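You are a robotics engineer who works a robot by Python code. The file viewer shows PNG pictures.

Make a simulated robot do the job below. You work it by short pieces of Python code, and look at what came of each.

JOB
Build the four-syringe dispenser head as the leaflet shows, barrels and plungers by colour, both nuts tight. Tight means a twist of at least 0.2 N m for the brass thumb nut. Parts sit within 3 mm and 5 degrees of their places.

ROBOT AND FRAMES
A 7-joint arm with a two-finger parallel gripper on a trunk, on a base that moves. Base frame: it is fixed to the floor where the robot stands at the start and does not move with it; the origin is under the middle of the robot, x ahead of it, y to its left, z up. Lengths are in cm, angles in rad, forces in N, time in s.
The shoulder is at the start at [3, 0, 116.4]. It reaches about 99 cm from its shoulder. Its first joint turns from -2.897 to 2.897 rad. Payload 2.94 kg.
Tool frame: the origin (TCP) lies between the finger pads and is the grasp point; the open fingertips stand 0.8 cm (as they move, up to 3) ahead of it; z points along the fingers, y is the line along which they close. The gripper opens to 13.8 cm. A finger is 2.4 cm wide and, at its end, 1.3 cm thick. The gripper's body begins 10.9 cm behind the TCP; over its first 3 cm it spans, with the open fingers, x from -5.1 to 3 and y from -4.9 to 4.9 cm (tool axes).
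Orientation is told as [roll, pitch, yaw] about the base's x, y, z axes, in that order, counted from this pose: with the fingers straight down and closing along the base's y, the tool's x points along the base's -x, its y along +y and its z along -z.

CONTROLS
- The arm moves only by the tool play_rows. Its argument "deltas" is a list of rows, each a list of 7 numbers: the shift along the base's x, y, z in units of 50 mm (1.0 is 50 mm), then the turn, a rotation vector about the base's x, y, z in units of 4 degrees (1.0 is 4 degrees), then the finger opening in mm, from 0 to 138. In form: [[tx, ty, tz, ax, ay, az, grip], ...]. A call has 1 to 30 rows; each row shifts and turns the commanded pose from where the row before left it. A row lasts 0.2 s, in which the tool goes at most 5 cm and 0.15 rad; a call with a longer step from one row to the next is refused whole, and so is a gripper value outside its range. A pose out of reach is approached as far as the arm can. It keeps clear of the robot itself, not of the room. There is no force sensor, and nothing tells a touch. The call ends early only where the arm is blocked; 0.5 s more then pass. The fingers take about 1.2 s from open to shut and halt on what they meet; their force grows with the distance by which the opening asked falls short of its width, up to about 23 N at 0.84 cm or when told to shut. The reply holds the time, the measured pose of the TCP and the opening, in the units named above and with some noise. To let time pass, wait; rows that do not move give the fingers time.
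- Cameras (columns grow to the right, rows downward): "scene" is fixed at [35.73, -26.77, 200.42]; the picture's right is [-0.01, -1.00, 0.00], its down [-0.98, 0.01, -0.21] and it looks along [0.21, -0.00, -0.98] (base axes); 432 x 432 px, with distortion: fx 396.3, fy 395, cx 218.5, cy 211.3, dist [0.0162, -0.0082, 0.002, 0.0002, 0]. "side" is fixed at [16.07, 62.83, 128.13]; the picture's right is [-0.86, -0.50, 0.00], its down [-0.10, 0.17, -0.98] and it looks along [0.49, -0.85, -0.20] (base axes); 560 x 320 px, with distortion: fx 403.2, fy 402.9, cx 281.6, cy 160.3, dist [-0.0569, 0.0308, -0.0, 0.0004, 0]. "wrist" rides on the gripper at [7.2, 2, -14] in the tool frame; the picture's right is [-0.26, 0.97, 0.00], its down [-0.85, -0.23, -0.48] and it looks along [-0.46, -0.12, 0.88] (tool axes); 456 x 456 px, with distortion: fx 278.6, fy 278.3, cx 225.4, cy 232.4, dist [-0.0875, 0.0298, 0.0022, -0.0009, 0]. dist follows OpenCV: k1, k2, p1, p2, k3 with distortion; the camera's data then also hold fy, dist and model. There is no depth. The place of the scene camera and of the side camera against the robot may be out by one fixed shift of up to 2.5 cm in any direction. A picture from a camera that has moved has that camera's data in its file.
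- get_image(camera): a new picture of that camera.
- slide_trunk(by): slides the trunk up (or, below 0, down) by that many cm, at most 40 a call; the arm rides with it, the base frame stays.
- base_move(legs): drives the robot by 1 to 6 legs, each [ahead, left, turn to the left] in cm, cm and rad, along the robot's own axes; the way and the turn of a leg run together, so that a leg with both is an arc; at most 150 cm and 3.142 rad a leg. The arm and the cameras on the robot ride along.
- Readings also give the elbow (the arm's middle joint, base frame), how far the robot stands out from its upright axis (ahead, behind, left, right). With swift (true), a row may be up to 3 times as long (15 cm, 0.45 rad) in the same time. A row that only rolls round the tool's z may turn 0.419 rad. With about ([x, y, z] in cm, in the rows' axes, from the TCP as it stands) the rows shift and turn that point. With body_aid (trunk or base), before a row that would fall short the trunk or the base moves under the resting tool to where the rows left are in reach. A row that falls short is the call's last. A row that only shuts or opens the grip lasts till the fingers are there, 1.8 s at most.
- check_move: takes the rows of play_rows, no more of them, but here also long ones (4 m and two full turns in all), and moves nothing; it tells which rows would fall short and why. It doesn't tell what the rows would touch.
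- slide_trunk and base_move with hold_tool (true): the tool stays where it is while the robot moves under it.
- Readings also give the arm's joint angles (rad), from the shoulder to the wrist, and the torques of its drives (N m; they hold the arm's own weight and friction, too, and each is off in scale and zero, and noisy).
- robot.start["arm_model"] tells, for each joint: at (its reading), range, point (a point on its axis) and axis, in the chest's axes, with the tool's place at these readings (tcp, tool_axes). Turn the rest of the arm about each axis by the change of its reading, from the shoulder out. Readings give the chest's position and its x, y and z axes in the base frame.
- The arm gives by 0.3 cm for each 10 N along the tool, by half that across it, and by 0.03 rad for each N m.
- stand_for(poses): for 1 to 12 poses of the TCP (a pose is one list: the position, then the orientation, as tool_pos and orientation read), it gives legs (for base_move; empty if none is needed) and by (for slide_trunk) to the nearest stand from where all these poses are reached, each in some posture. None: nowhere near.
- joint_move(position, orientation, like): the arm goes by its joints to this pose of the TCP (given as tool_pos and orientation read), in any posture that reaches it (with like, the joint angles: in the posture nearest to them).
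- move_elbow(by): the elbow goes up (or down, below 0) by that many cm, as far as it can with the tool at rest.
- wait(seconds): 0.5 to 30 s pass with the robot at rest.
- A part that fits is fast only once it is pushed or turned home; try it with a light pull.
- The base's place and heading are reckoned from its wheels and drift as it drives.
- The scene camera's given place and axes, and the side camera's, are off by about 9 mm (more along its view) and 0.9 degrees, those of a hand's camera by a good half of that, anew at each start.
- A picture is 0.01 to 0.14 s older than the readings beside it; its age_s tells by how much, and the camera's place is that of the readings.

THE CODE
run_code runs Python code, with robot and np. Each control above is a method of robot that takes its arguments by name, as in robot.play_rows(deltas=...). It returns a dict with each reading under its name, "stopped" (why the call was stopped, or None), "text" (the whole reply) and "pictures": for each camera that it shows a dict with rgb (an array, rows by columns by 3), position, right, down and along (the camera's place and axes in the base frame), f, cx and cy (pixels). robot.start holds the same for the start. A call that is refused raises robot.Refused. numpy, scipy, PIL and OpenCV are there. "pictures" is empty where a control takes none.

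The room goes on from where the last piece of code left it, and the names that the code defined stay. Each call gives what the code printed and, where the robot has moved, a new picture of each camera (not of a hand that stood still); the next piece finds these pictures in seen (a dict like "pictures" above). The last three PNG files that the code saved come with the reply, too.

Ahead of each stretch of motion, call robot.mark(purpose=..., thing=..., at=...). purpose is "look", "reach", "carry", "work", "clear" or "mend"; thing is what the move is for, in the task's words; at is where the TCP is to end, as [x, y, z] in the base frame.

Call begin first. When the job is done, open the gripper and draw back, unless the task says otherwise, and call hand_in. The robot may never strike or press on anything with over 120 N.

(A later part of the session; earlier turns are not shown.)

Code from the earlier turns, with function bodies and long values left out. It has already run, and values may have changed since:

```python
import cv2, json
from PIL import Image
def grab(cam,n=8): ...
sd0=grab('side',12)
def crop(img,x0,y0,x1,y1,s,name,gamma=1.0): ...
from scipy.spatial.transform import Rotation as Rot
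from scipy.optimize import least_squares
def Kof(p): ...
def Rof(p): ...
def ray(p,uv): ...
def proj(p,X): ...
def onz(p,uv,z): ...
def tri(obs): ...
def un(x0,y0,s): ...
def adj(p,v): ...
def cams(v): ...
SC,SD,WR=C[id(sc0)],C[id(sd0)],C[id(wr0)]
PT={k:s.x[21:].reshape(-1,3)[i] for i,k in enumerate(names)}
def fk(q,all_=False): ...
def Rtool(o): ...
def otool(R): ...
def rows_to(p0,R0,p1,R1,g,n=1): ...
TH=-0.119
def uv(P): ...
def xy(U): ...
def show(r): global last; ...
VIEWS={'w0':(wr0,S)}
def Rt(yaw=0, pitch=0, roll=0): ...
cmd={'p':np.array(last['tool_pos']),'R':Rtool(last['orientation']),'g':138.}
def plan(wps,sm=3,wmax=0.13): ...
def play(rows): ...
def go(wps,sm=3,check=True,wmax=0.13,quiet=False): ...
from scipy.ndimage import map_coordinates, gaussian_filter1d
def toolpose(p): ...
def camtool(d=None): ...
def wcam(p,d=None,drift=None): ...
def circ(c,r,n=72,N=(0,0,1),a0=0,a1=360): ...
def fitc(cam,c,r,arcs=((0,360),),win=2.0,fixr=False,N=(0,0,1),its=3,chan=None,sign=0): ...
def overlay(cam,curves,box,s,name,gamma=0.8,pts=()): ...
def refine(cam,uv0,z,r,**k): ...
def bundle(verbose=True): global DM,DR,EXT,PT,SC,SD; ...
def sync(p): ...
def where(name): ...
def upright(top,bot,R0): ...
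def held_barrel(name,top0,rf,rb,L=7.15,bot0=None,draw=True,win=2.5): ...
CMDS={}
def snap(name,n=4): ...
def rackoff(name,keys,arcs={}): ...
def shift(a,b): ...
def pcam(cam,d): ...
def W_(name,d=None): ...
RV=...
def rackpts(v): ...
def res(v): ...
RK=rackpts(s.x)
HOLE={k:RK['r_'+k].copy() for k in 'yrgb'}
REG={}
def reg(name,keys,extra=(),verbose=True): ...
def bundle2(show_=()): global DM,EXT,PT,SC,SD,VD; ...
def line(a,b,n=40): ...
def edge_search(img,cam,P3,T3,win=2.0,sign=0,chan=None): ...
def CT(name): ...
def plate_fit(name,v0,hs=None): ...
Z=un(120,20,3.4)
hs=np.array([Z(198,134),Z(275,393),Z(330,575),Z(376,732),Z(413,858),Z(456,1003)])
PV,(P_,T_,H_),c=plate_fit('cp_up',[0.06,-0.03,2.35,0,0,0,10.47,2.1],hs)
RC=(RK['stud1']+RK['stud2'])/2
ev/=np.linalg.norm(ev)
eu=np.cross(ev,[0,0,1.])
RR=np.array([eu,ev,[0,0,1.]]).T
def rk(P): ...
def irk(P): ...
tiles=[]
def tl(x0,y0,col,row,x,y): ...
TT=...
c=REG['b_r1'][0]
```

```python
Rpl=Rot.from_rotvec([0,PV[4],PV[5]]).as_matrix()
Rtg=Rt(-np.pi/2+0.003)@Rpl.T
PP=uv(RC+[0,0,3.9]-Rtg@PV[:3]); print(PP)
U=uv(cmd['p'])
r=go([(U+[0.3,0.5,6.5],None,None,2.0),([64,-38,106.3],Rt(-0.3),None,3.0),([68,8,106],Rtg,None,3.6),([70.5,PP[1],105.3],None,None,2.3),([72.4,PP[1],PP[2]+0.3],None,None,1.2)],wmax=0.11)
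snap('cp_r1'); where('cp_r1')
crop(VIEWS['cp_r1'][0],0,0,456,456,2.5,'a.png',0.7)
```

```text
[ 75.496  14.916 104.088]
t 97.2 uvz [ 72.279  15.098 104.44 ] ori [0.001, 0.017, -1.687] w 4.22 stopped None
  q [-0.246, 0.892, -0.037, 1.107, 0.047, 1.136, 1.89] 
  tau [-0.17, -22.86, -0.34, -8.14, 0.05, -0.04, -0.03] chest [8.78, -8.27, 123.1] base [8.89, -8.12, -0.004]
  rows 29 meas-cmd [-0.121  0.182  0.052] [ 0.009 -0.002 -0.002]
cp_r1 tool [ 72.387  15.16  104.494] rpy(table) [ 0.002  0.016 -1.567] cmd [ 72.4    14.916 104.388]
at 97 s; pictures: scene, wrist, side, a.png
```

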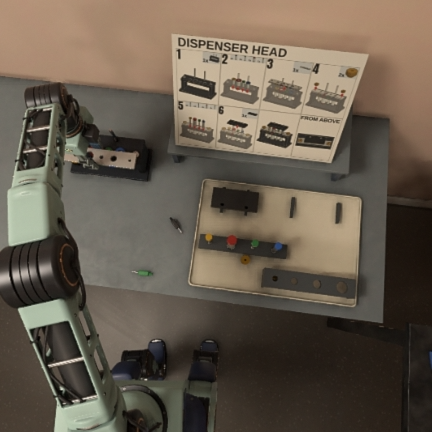

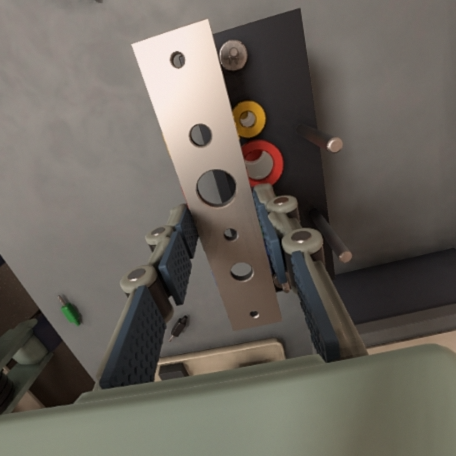

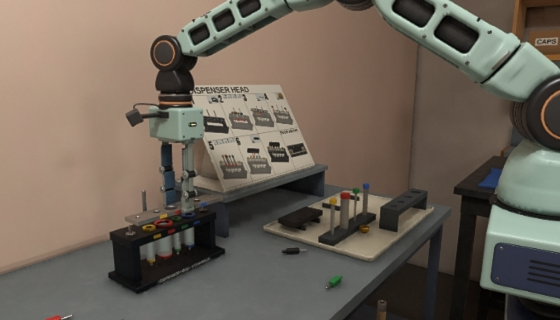

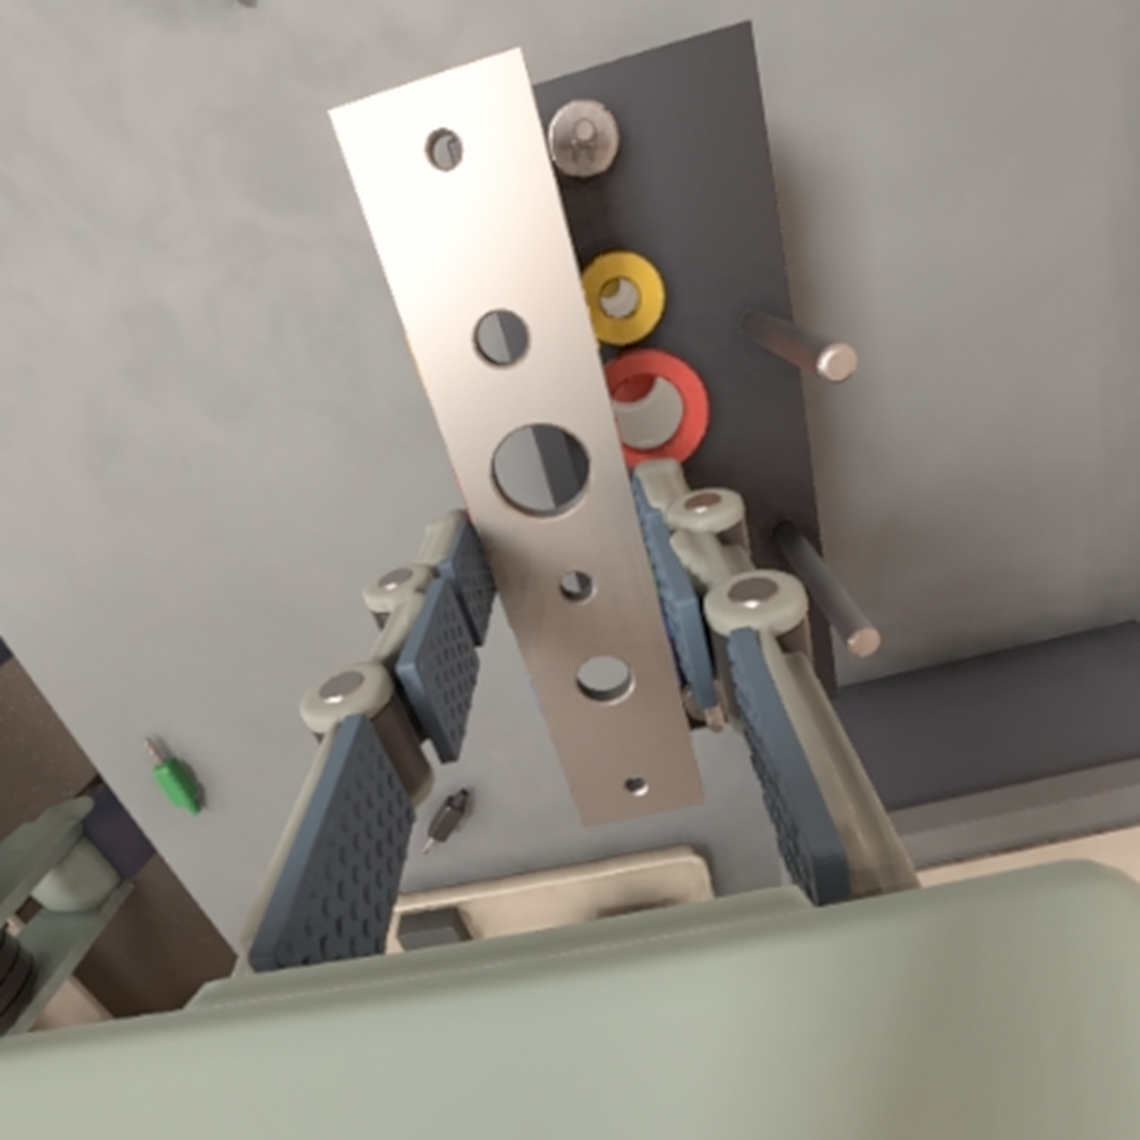

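```python
def rod_sil(cam,base,r,zs):
    d=(np.array(base)-cam['position'])[:2]; D_=np.linalg.norm(d); d/=D_; n=np.array([-d[1],d[0]]); a=r/D_; P=[]
    for sg in (1,-1):
        o=r*(sg*n*np.sqrt(1-a*a)-d*a); P+=[[base[0]+o[0],base[1]+o[1],RC[2]+z] for z in zs]
    return np.array(P),np.tile([0,0,1.],(len(P),1))
# rod axes from the earlier views
ROD={}
for k,vs_ in (('rod1',['y_r4','g_r1','g_r2','g_r3','g_r4','b_r1','b_r2','b_r3']),('rod2',['y_r2','y_r3','y_r4','g_r5','g_r4'])):
    v=np.r_[PT[k][:2],0.35]; zs=np.linspace(3.5,6.3,10)
    for it in range(2):
        ed=[edge_search(REG[vn][0]['f32'],REG[vn][0],*rod_sil(REG[vn][0],[*v[:2],0],v[2],zs),win=1.5) for vn in vs_]
        f=lambda v:np.concatenate([np.sum((proj(REG[vn][0],rod_sil(REG[vn][0],[*v[:2],0],v[2],zs)[0])-e[0])*e[1],1)[e[2]] for vn,e in zip(vs_,ed)])
        s=least_squares(f,v,loss='soft_l1',f_scale=0.2); v=s.x
    ROD[k]=np.r_[v[:2],RC[2]]; print(k,irk(ROD[k]),v[2].round(3),np.median(np.abs(s.fun)).round(2))
RODR=0.345
def reg2(name,back=(),left=(),right=(),front=(),rods={},circs=(),sig=0.5,draw=None,verbose=True,prior=[.08,.08,.08,.0015,.0015,.002]):
    c0=W_(name); d=np.zeros(6)
    def model(c):
        P=[];T=[];G=[]
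        for nm,rs,fn,tt in (('back',back,lambda s:[4.797,s,0],[0,1,0]),('front',front,lambda s:[-2.475,s,0],[0,1,0]),('left',left,lambda s:[s,10.74,0],[1,0,0]),('right',right,lambda s:[s,-10.76,0],[1,0,0])):
            for a,b in rs:
                ss=np.arange(a,b,0.25); P+=list(rk([fn(s) for s in ss])); T+=[RR@tt]*len(ss); G+=[nm]*len(ss)
        for k,(a,b) in rods.items():
            p_,t_=rod_sil(c,ROD[k],RODR,np.arange(a,b,0.3)); P+=list(p_); T+=list(t_); G+=[k]*len(p_)
        for nm,cc,r_,arcs in circs:
            for a,b in arcs:
                n=max(3,int((b-a)/10)); p_=circ(cc,r_,n,a0=a,a1=b); P+=list(p_); T+=list(np.cross([0,0,1.],p_-cc)/r_); G+=[nm]*n
        return np.array(P),np.array(T),np.array(G)
    for it in range(4):
        c=pcam(c0,d); P,T,G=model(c); E_,n,ok=edge_search(c0['f32'],c,P,T,win=[3.5,2,1.2,1.2][it])
        f=lambda d:np.r_[np.sum((proj(pcam(c0,d),P)-E_)*n,1)[ok]/sig,d/prior]
        s=least_squares(f,d,loss='soft_l1',f_scale=0.6); d=s.x
    t,R=toolpose(VIEWS[name][0]); t2=t+d[:3]; R2=Rot.from_rotvec(d[3:]).as_matrix()@R; c=pcam(c0,d); rs=s.fun[:-6]*sig
    if verbose:
        print(name,'reg',uv(d[:3]),d[3:].round(4),'true',uv(t2),'true-cmd',uv(t2-CMDS[name][0]),'rpy',otool(Rot.from_euler('z',-TH).as_matrix()@R2).round(4))
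        print('   ',{str(g):(int((G[ok]==g).sum()),float(np.median(rs[G[ok]==g]).round(2)),float(np.median(np.abs(rs[G[ok]==g])).round(2))) for g in set(G[ok])})
    REG[name]=(c,t2,R2); globals()['LASTP']=P; return REG[name]
c,t,R=reg2('cp_r1',back=[(-8,10.4)],left=[(-0.6,4.6)],rods={'rod1':(4.2,6.3),'rod2':(2.5,6.3)})
cc,rr,e,_=fitc(c,PT['stud1'],0.9,arcs=((-130,130),)); print('stud1 check',irk(cc),rr,e)
cc,rr,e,_=fitc(c,HOLE['y']+[0,0,.52],1.22,arcs=((-110,110),)); print('yellow check',irk(cc),rr,e)
cc,rr,e,_=fitc(c,HOLE['r']+[0,0,.52],1.84,arcs=((-40,110),)); print('red check',irk(cc),rr,e)
PV2,(P_,T_,H_),_=plate_fit('cp_r1',PV)
print(irk(H_@R.T+t))
overlay(c,[LASTP,circ(PT['stud1'],0.9,36),circ(PT['s2'],0.27,20),circ(PT['stud2'],0.9,36),P_@R.T+t],(120,0,380,340),3.4,'a.png',0.7)
```

```text
rod1 [3.571 3.378 0.   ] 0.383 0.09
rod2 [ 3.57  -3.373  0.   ] 0.382 0.12
cp_r1 reg [ 0.117 -0.081  0.01 ] [ 0.    -0.     0.002] true [ 72.503  15.08  104.504] true-cmd [0.103 0.164 0.116] rpy [ 0.002  0.016 -1.565]
    {'rod1': (10, 0.05, 0.3), 'left': (21, 0.0, 0.09), 'rod2': (17, 0.01, 0.19), 'back': (65, -0.0, 0.12)}
stud1 check [0.039 9.145 0.567] 0.8790154395162761 0.1825271680150642
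yellow check [0.02  5.059 0.52 ] 1.2177148982135406 0.09125511219816967
red check [0.01  1.682 0.52 ] 1.8440781732738882 0.09803077353620238
plate [ 0.097 -0.002  2.248  0.006 -0.001  0.001 10.502  2.07 ] sd [0.016 0.008 0.028 0.009 0.004 0.001 0.002 0.002] ok 79 res [ 0.1  -0.    0.06 -0.07  0.06 -0.03  0.06 -0.   -0.2   0.12 -0.01  0.05]
[[-3.005  9.286  4.461]
 [-2.999  5.225  4.4  ]
 [-2.993  1.851  4.349]
 [-2.988 -1.53   4.299]
 [-2.983 -4.716  4.251]
 [-2.976 -8.986  4.187]]
at 97 s; pictures: a.png
```

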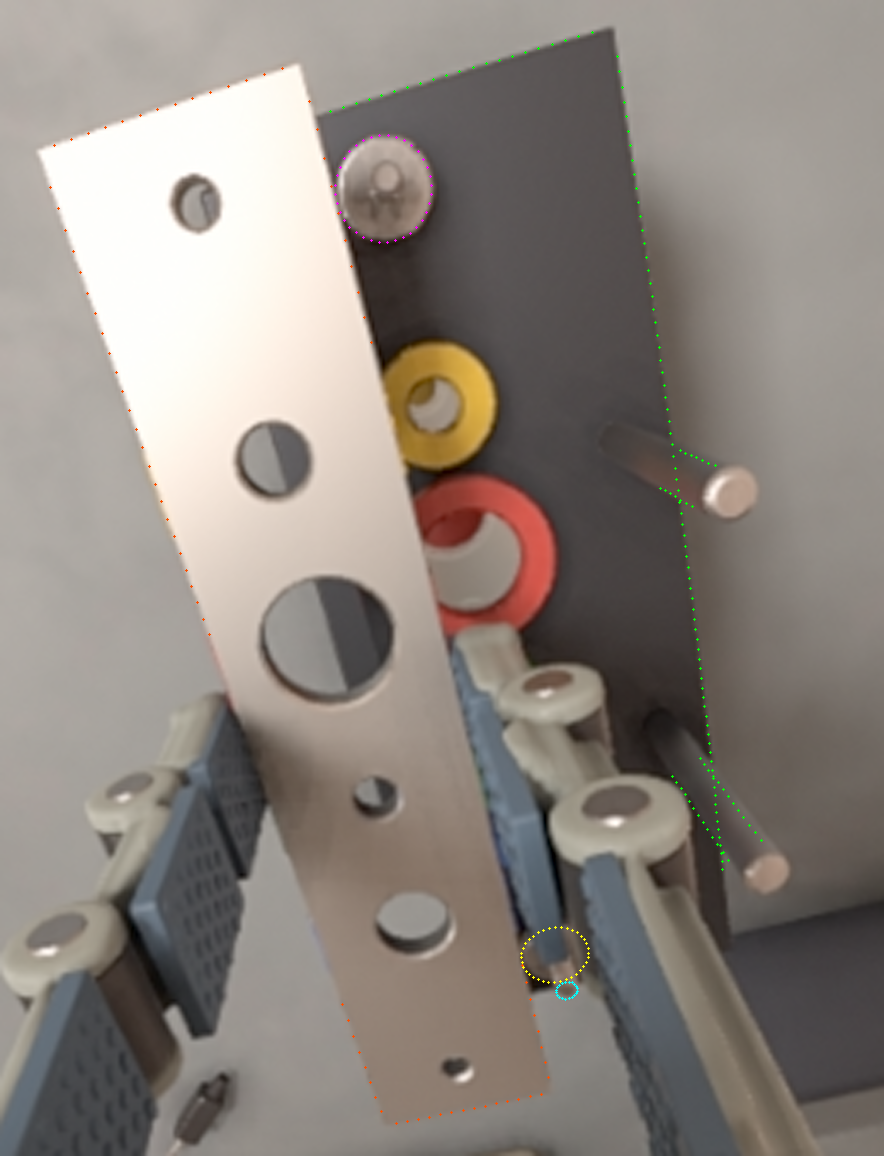

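```python
RODR=0.38
def rot_tab(w): return Rot.from_rotvec(xy(w)).as_matrix()   # small turn given about table axes
U=uv(cmd['p']); Rn=rot_tab([-0.012,0,-0.0015])@cmd['R']
r=go([(U+[2.95,-0.14,-0.45],Rn,None,1.0),(U+[2.95,-0.14,-1.2],None,None,0.4)],sm=2,quiet=True)
snap('cp_r2',6)
def plate_state(name):
    c,t,R=reg2(name,back=[(2.8,10.4)],left=[(2.4,4.6)],rods={'rod1':(4.2,6.3)})
    v,(P_,T_,H_),_=plate_fit(name,PV2)
    Hw=irk(H_@R.T+t); print('holes (rack frame) yellow end',Hw[0]-[0,9.137,0],'blue end',Hw[-1]+[0,9.137,0])
    overlay(c,[LASTP,circ(rk([0,9.137,2.1]),0.27,24),circ(rk([0,-9.137,2.1]),0.27,20),P_@R.T+t],(120,0,380,340),3.4,'a.png',0.7)
    ims=[]
    for h,s_ in ((H_[0],9.137),(H_[-1],-9.137)):
        u_=proj(c,R@h+t)[0].astype(int); box=(u_[0]-16,u_[1]-16,u_[0]+16,u_[1]+16)
        overlay(c,[circ(rk([0,s_,2.1]),0.27,24),circ(R@h+t,0.42,24),circ(R@(h+[0,0,.6])+t,0.33,24)],box,17,'b.png',0.7); ims.append(np.array(Image.open('b.png')))
    Image.fromarray(np.hstack(ims)).save('b.png')
    return Hw
Hw=plate_state('cp_r2')
sd2=grab('side',4); crop(sd2,105,185,225,265,9,'c.png',0.7)
```

```text
cp_r2 reg [-0.023 -0.031  0.133] [ 0.001 -0.    -0.   ] true [ 75.352  14.828 103.414] true-cmd [0.002 0.053 0.226] rpy [ 0.005 -0.002 -1.569]
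    {'rod1': (13, 0.1, 0.4), 'left': (9, -0.01, 0.09), 'back': (30, -0.0, 0.2)}
plate [ 0.09   0.005  2.232  0.004 -0.     0.001 10.502  2.071] sd [0.015 0.008 0.028 0.009 0.004 0.001 0.002 0.002] ok 79 res [ 0.1  -0.04  0.06  0.1   0.06  0.06  0.1  -0.04 -0.2   0.07 -0.01  0.05]
holes (rack frame) yellow end [-0.116 -0.159  3.227] blue end [-0.141 -0.158  3.269]
at 99 s; pictures: scene, wrist, side, a.png, b.png, c.png
```

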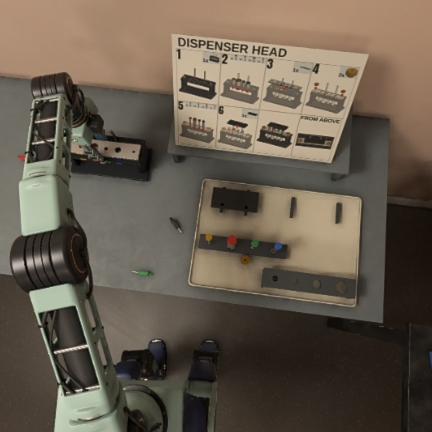

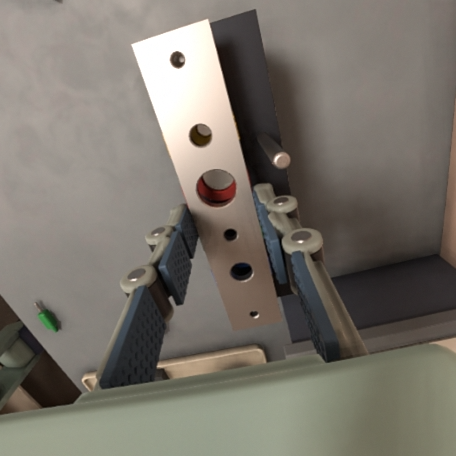

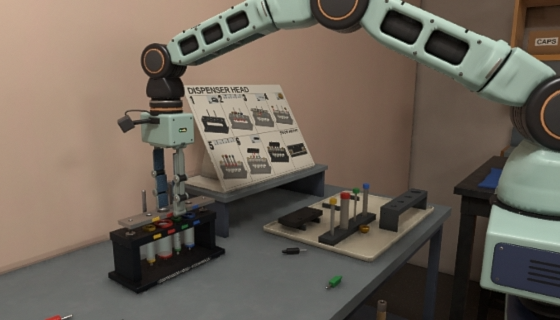

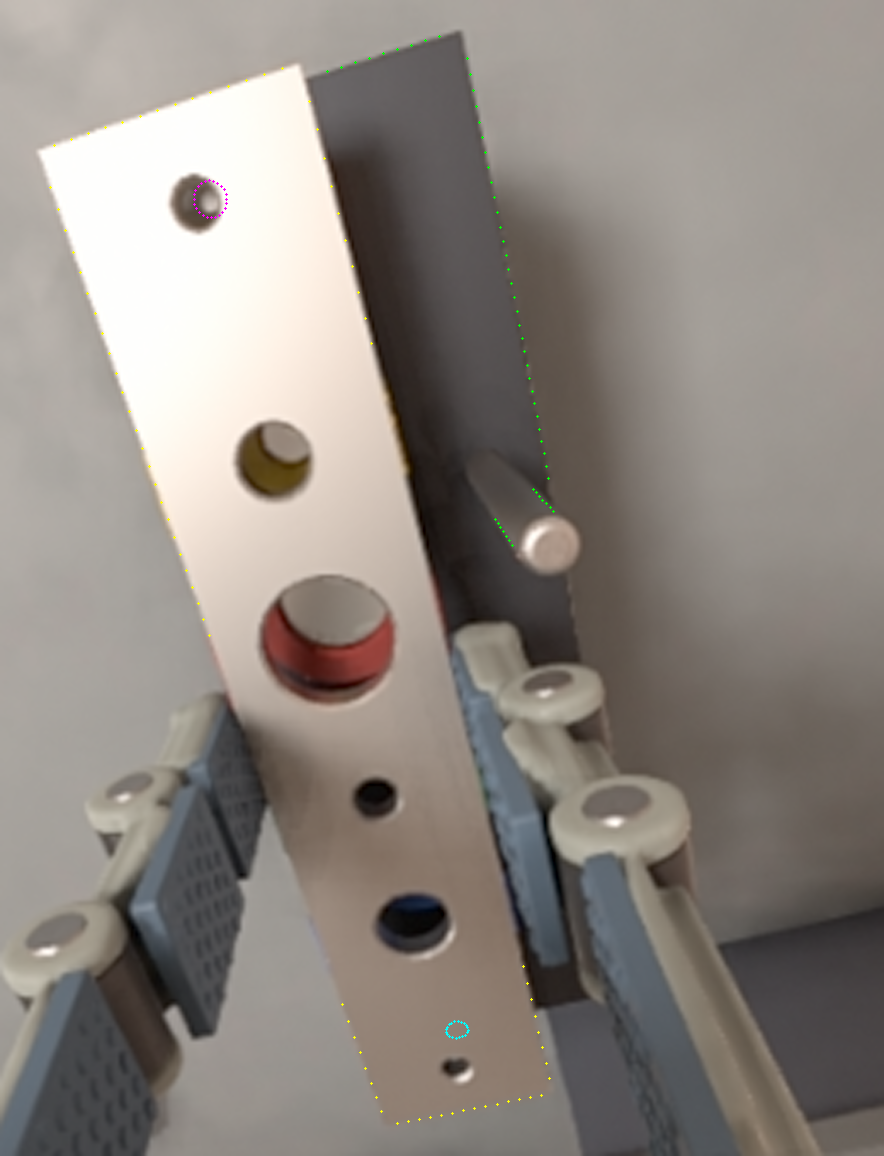

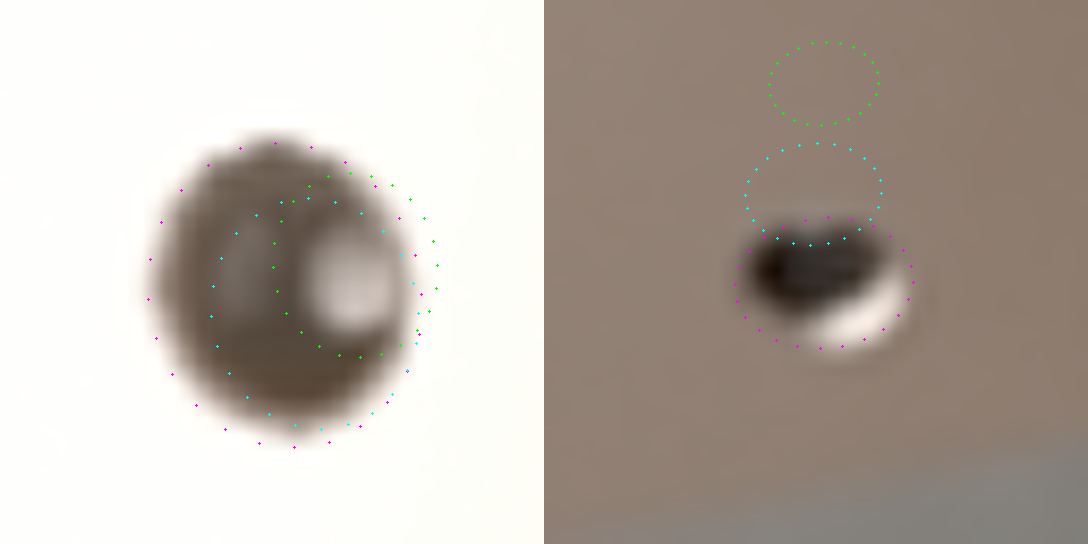

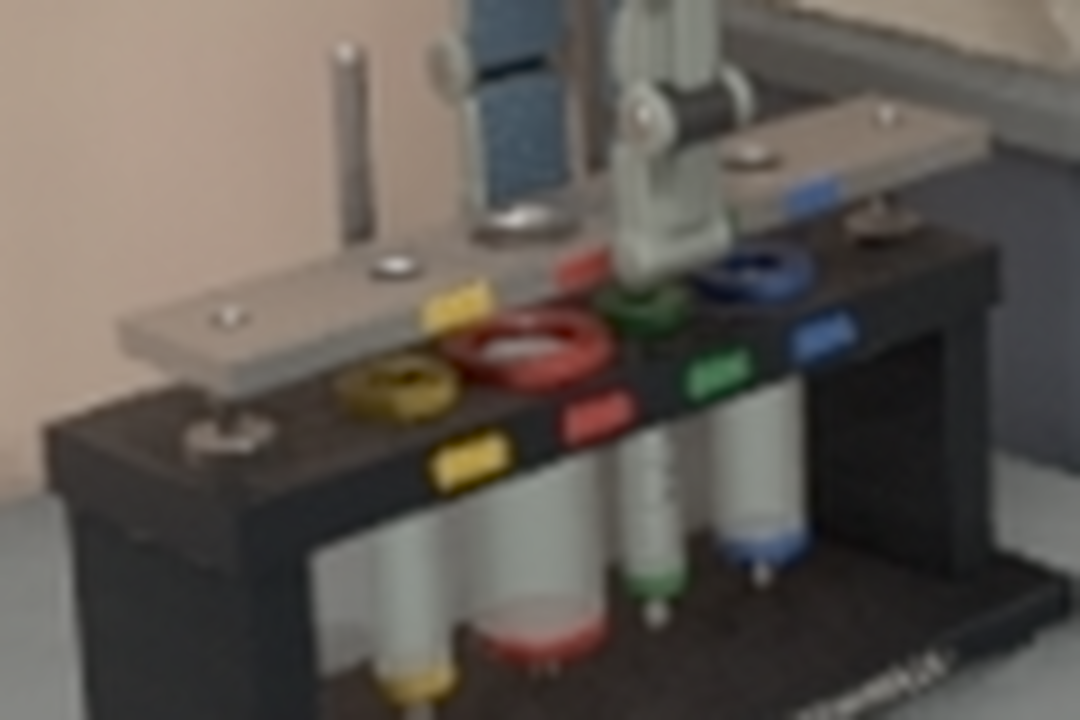

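```python
U=uv(cmd['p'])
r=go([(U+[0.12,0.12,-0.35],None,None,0.25)],sm=2)
snap('cp_r3',6); Hw=plate_state('cp_r3')
```

```text
t 99.9 uvz [ 75.51   15.031 102.86 ] ori [0.003, -0.004, -1.686] w 4.22 stopped None
  q [-0.237, 1.021, -0.049, 0.906, 0.04, 1.213, 1.883] 
  tau [0.01, -23.16, -0.7, -8.68, 0.04, 0.06, -0.02] chest [8.79, -8.26, 123.1] base [8.89, -8.12, -0.004]
  rows 3 meas-cmd [0.04  0.135 0.022] [-0.001 -0.003  0.001]
cp_r3 reg [ 0.058 -0.075  0.243] [ 0.001 -0.    -0.001] true [ 75.543  14.936 103.076] true-cmd [0.073 0.04  0.238] rpy [ 0.003 -0.002 -1.566]
    {'rod1': (14, -0.07, 0.4), 'left': (9, 0.01, 0.01), 'back': (31, 0.0, 0.2)}
plate [ 0.091  0.004  2.236  0.004  0.     0.001 10.502  2.07 ] sd [0.015 0.008 0.028 0.009 0.004 0.001 0.002 0.002] ok 78 res [ 0.07  0.03  0.07 -0.03  0.07  0.    0.07  0.   -0.2   0.08 -0.01  0.04]
holes (rack frame) yellow end [ 0.049 -0.05   2.893] blue end [ 0.067 -0.05   2.92 ]
at 100 s; pictures: scene, wrist, side, a.png, b.png
```

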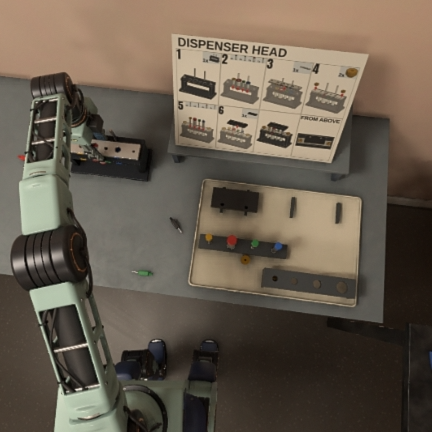

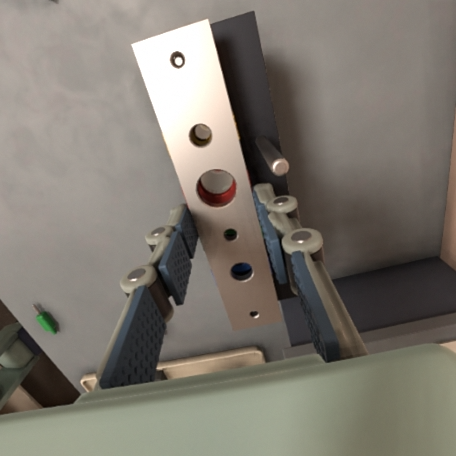

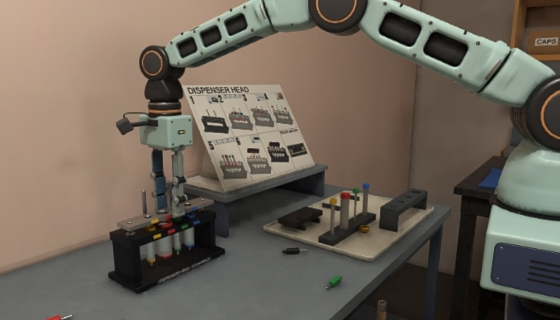

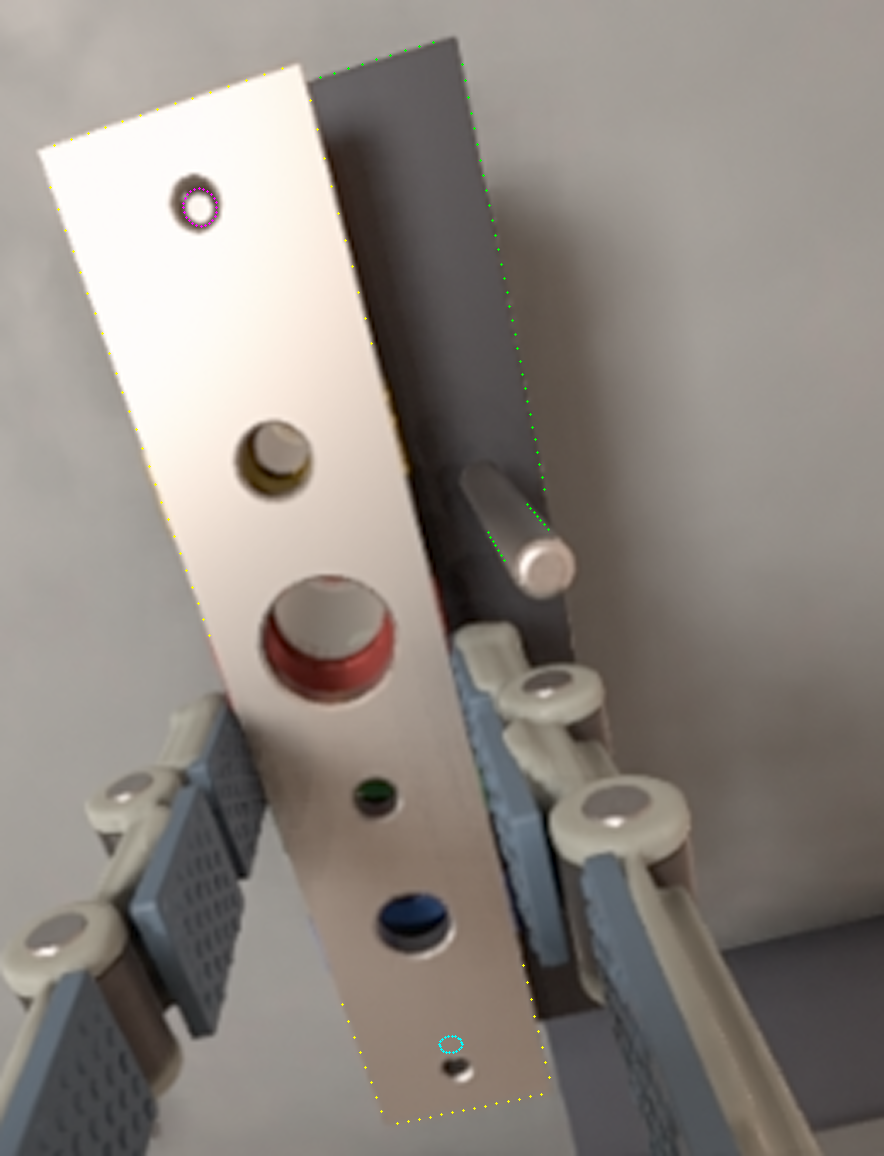

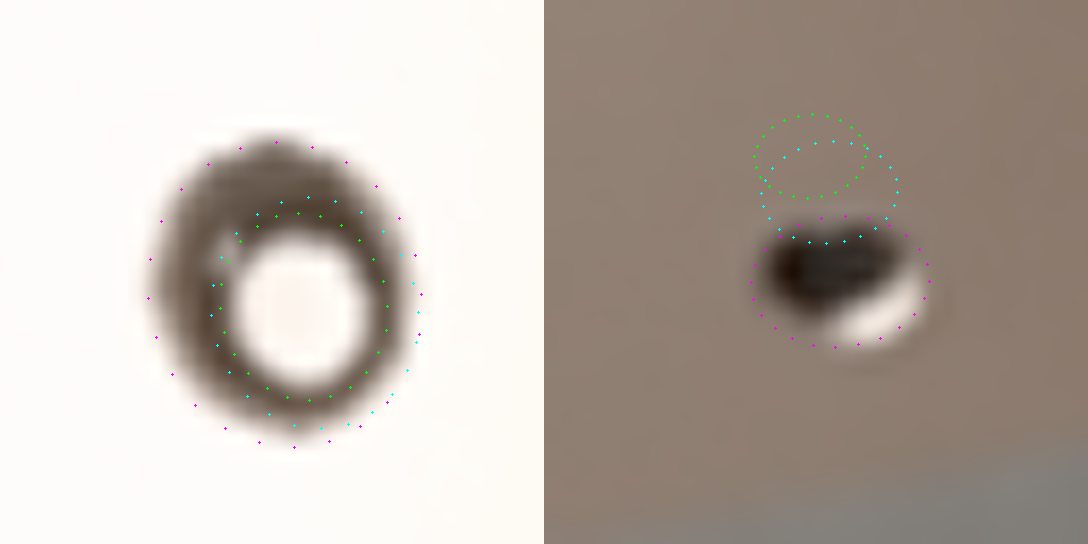

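```python
U=uv(cmd['p'])
r=go([(U+[-0.05,0.02,-0.1],None,None,0.2),(U+[-0.05,0.02,-0.95],None,None,0.22)],sm=2)
snap('cp_r4',6); Hw=plate_state('cp_r4')
sd2=grab('side',4); crop(sd2,105,185,225,265,9,'c.png',0.7)
```

```text
t 101.3 uvz [ 75.385  14.895 101.86 ] ori [0.003, -0.004, -1.686] w 4.22 stopped None
  q [-0.239, 1.031, -0.049, 0.915, 0.042, 1.196, 1.883] 
  tau [0.4, -23.27, -0.74, -8.54, 0.04, 0.0, -0.02] chest [8.79, -8.26, 123.1] base [8.89, -8.12, -0.004]
  rows 6 meas-cmd [-0.035 -0.021 -0.028] [-0.001 -0.003  0.001]
cp_r4 reg [ 0.08  -0.052  0.261] [ 0.001 -0.    -0.   ] true [ 75.491  14.97  102.149] true-cmd [0.071 0.055 0.261] rpy [ 0.004 -0.003 -1.568]
    {'rod1': (14, -0.05, 0.4), 'left': (9, -0.0, 0.1), 'back': (30, 0.01, 0.19)}
plate [ 0.095 -0.005  2.242  0.006 -0.001  0.002 10.502  2.071] sd [0.016 0.01  0.028 0.009 0.004 0.001 0.002 0.002] ok 77 res [ 0.07 -0.02  0.04 -0.05  0.04  0.05  0.04 -0.05 -0.2   0.12 -0.01  0.07]
holes (rack frame) yellow end [ 0.019 -0.015  1.94 ] blue end [-0.019 -0.014  2.006]
at 101 s; pictures: scene, wrist, side, a.png, b.png, c.png
```

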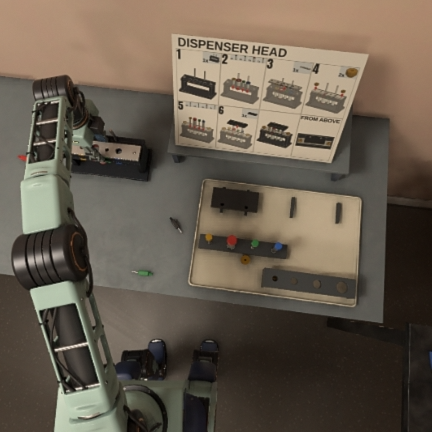

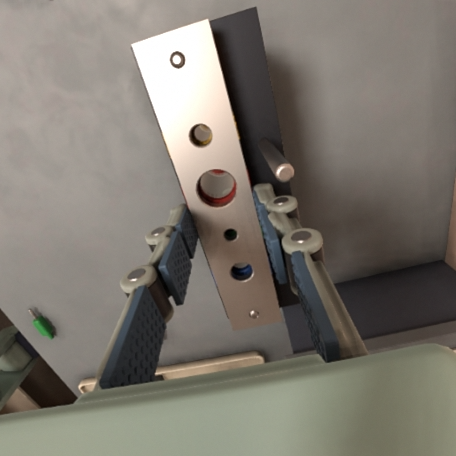

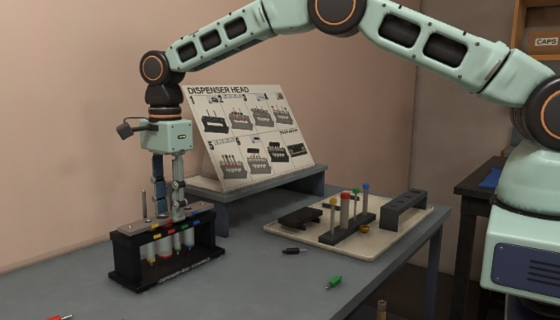

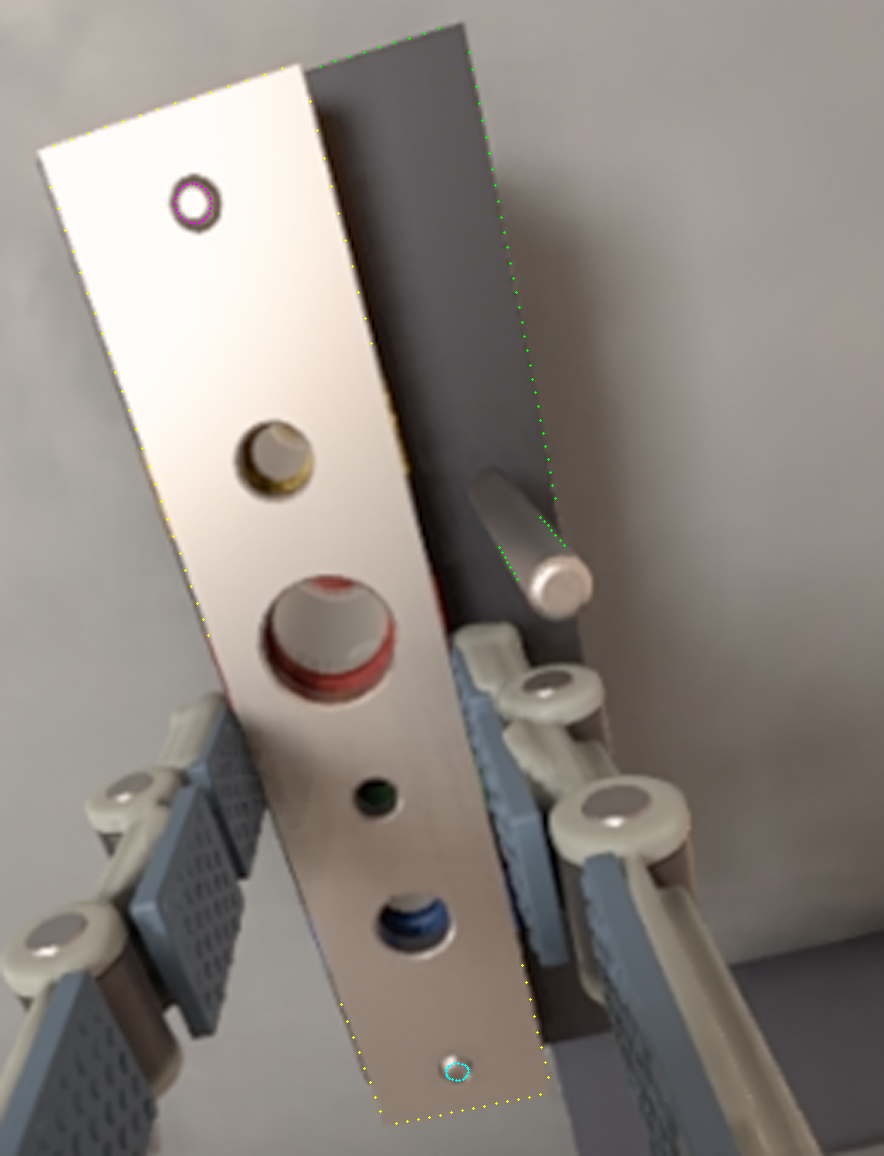

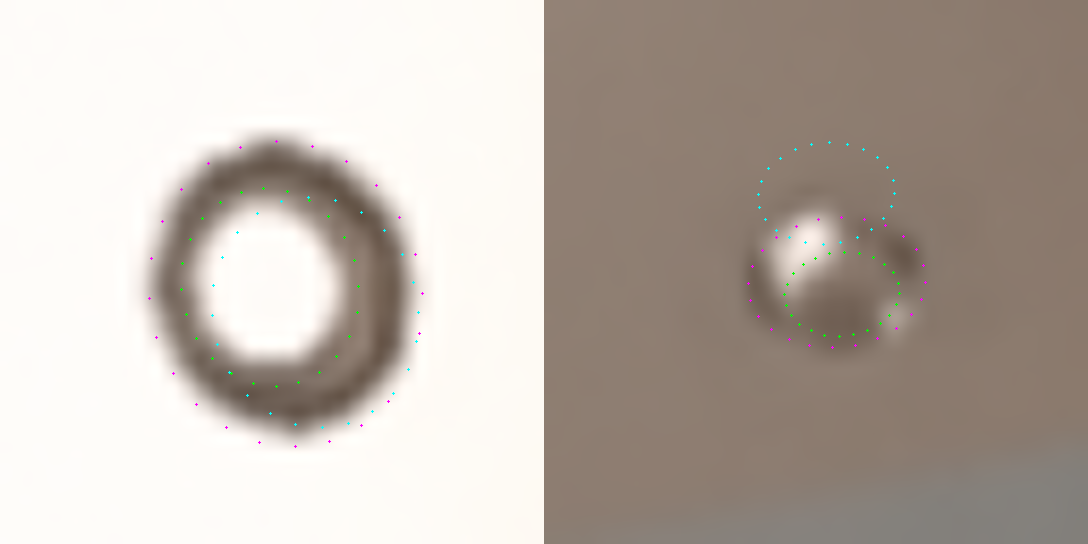

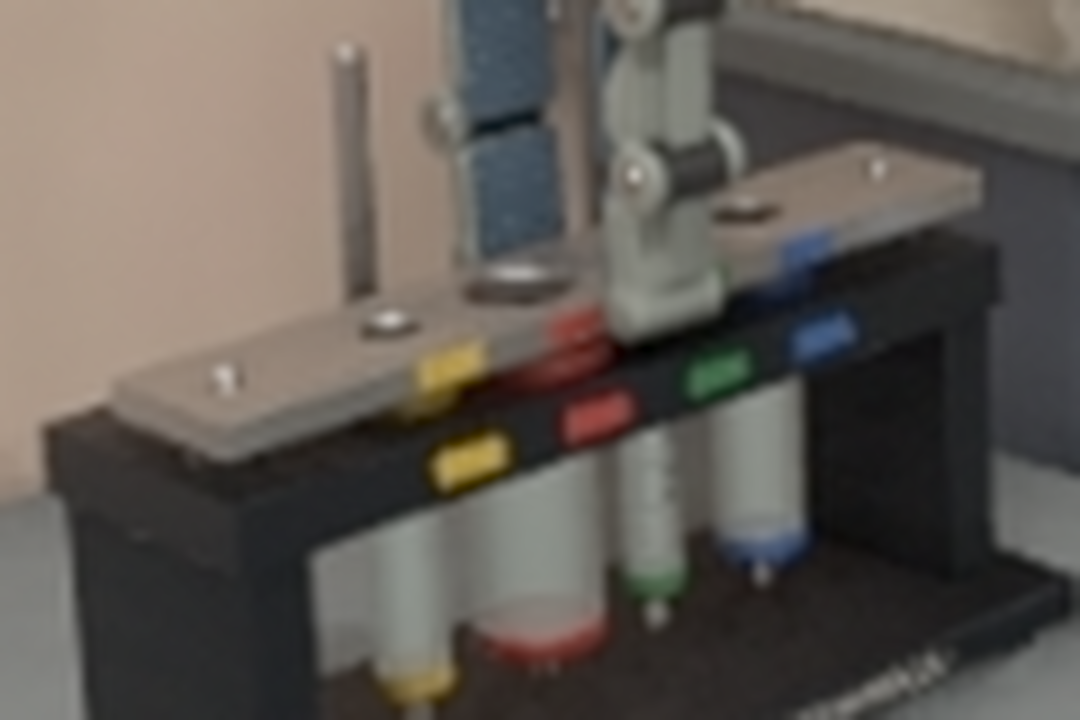

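```python
U=uv(cmd['p'])
r=go([(U+[0,0,-0.68],None,None,0.25)],sm=2)
robot.mark(purpose='clear',thing='clamp plate',at=xy(U+[0,0,3]).tolist())
r=go([(None,None,50,1),(None,None,50,1)],sm=1,quiet=True)
snap('cp_r5',5); c,t,R=reg2('cp_r5',back=[(2.8,10.4)],left=[(2.4,4.6)],rods={'rod1':(4.2,6.3)})
v,(P_,T_,H_),_=plate_fit('cp_r5',PV2); print(irk(H_@R.T+t)[[0,-1]])
sd2=grab('side',4); crop(sd2,105,185,225,265,9,'c.png',0.7)
ims=[]
for vn,box in (('g_pre',(385,0,455,45)),('g_at',(400,0,456,36)),('cp_pre',(365,0,435,45))):
    crop(VIEWS[vn][0],*box,560/(box[2]-box[0]),'a.png',0.6); ims.append(np.array(Image.open('a.png'))[:360,:560])
Image.fromarray(np.vstack(ims)).save('a.png')
crop(sd0,350,218,378,238,30,'b.png',0.7)
```

```text
t 102.3 uvz [ 75.418  15.04  101.46 ] ori [0.003, -0.001, -1.686] w 4.22 stopped None
  q [-0.237, 1.037, -0.047, 0.916, 0.044, 1.187, 1.881] 
  tau [0.28, -20.6, -0.05, -7.27, 0.1, -0.31, 0.01] chest [8.72, -8.28, 123.11] base [8.89, -8.12, -0.004]
  rows 4 meas-cmd [-0.002  0.124  0.252] [ 0.002 -0.003  0.001]
cp_r5 reg [-0.053 -0.133  0.189] [ 0.001 -0.    -0.   ] true [ 75.466  14.966 101.502] true-cmd [0.046 0.05  0.295] rpy [ 0.001 -0.001 -1.567]
    {'rod1': (14, -0.09, 0.45), 'left': (9, 0.12, 0.12), 'back': (29, -0.01, 0.11)}
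plate [ 0.077  0.011  1.904  0.003  0.007  0.002 10.502  2.071] sd [0.015 0.008 0.027 0.009 0.004 0.001 0.002 0.002] ok 79 res [-0.   -0.06  0.03  0.07  0.06  0.17  0.06 -0.06 -0.2   0.06 -0.01  0.05]
[[-0.005  9.104  1.719]
 [-0.028 -9.17   1.612]]
at 103 s; pictures: scene, wrist, side, c.png, a.png, b.png
```

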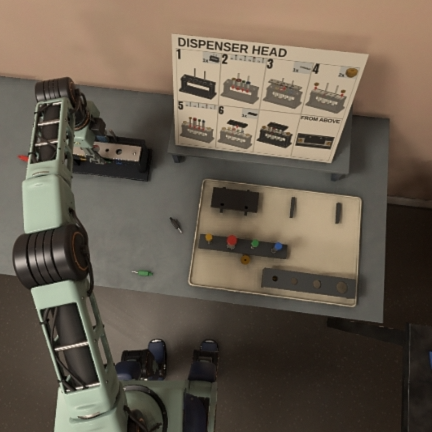

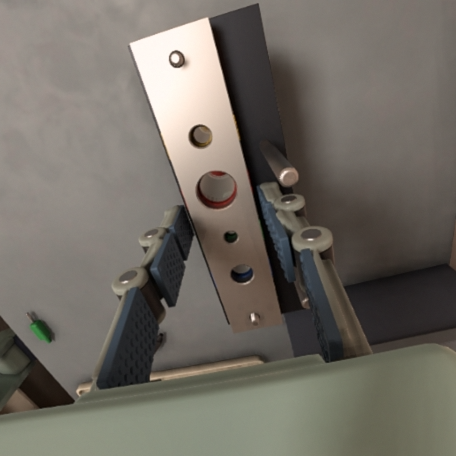

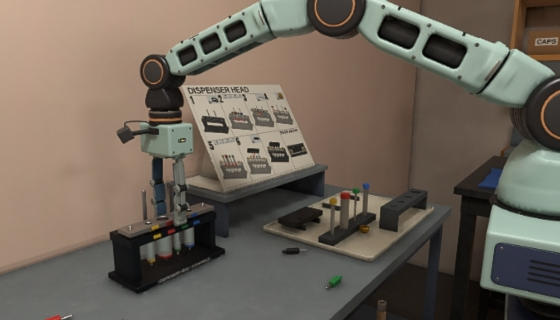

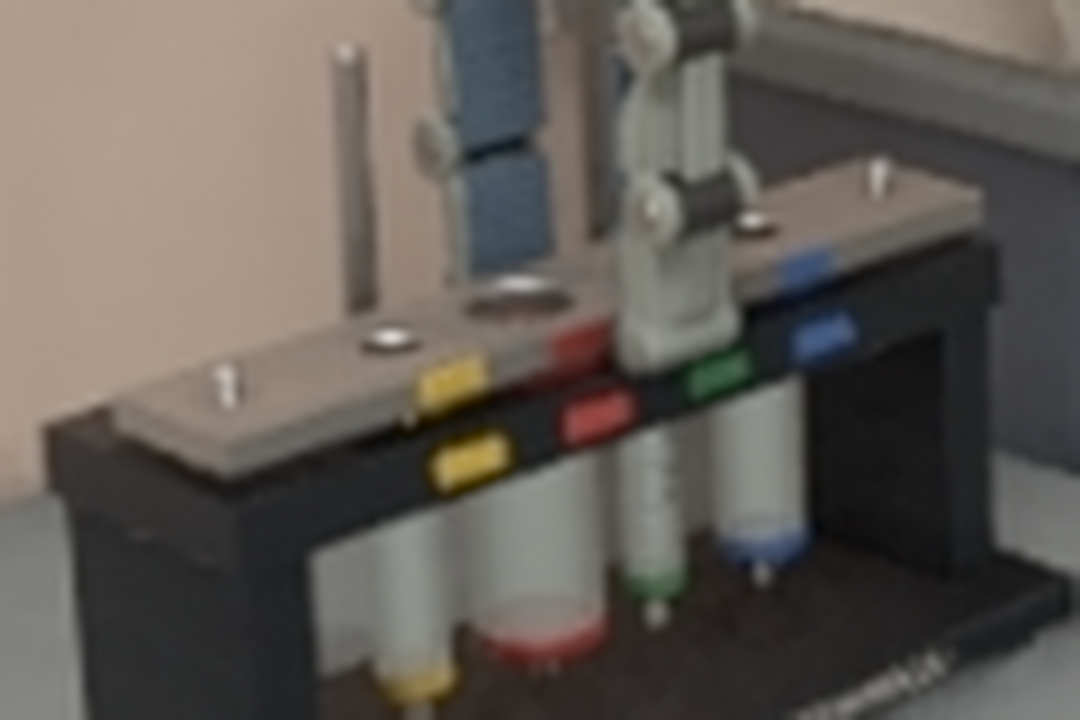

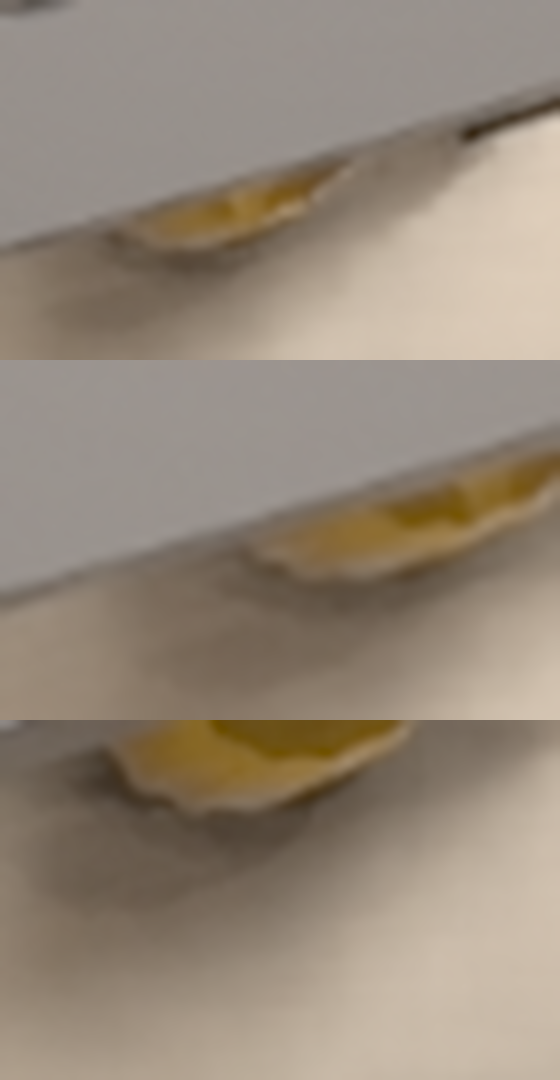

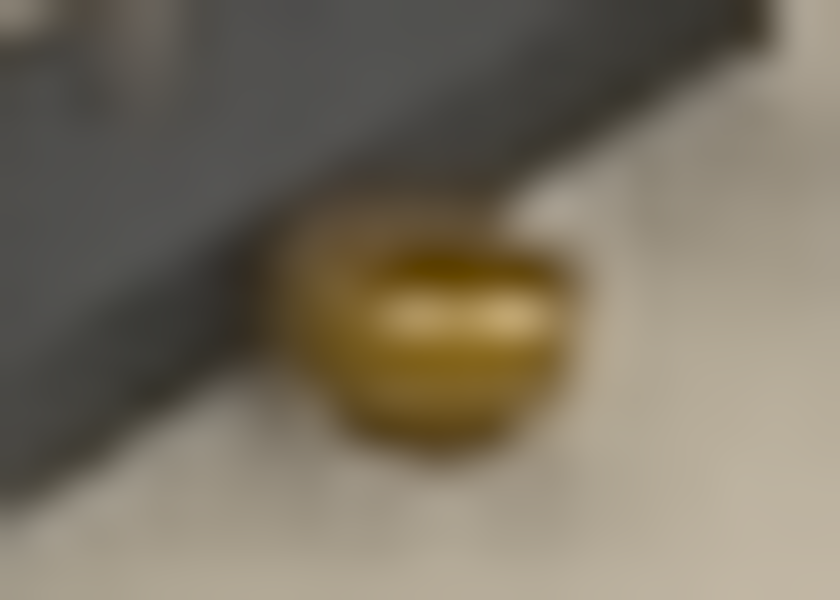

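```python
sdp=grab('side',14); cs=dict(SD,f32=sdp['f32'])
def rl(a,b,n=40): return np.linspace(rk(a),rk(b),n)
cur=[rl([-2.475,10.74,0],[-2.475,-10.76,0],60)]
for z in (0.55,1.35):
    cur.append(np.vstack([rl([-2.08,10.5,z],[-2.08,-10.5,z],60),rl([-2.08,10.5,z],[2.08,10.5,z],12)]))
cur.append(np.vstack([rl([0,9.137,1.35],[0,9.137,2.1],4),rl([0,-9.137,1.35],[0,-9.137,2.1],4),rl([3.57,3.378,6],[3.57,3.378,7],4),rl([-2.475,10.74,0],[4.8,10.74,0],16)]))
overlay(cs,cur,(106,215,176,250),16,'a.png',0.6)
overlay(cs,cur,(165,195,225,235),16,'b.png',0.6)
crop(sdp,106,215,176,250,16,'c.png',0.5)
```

```text
at 103 s; pictures: a.png, b.png, c.png
```

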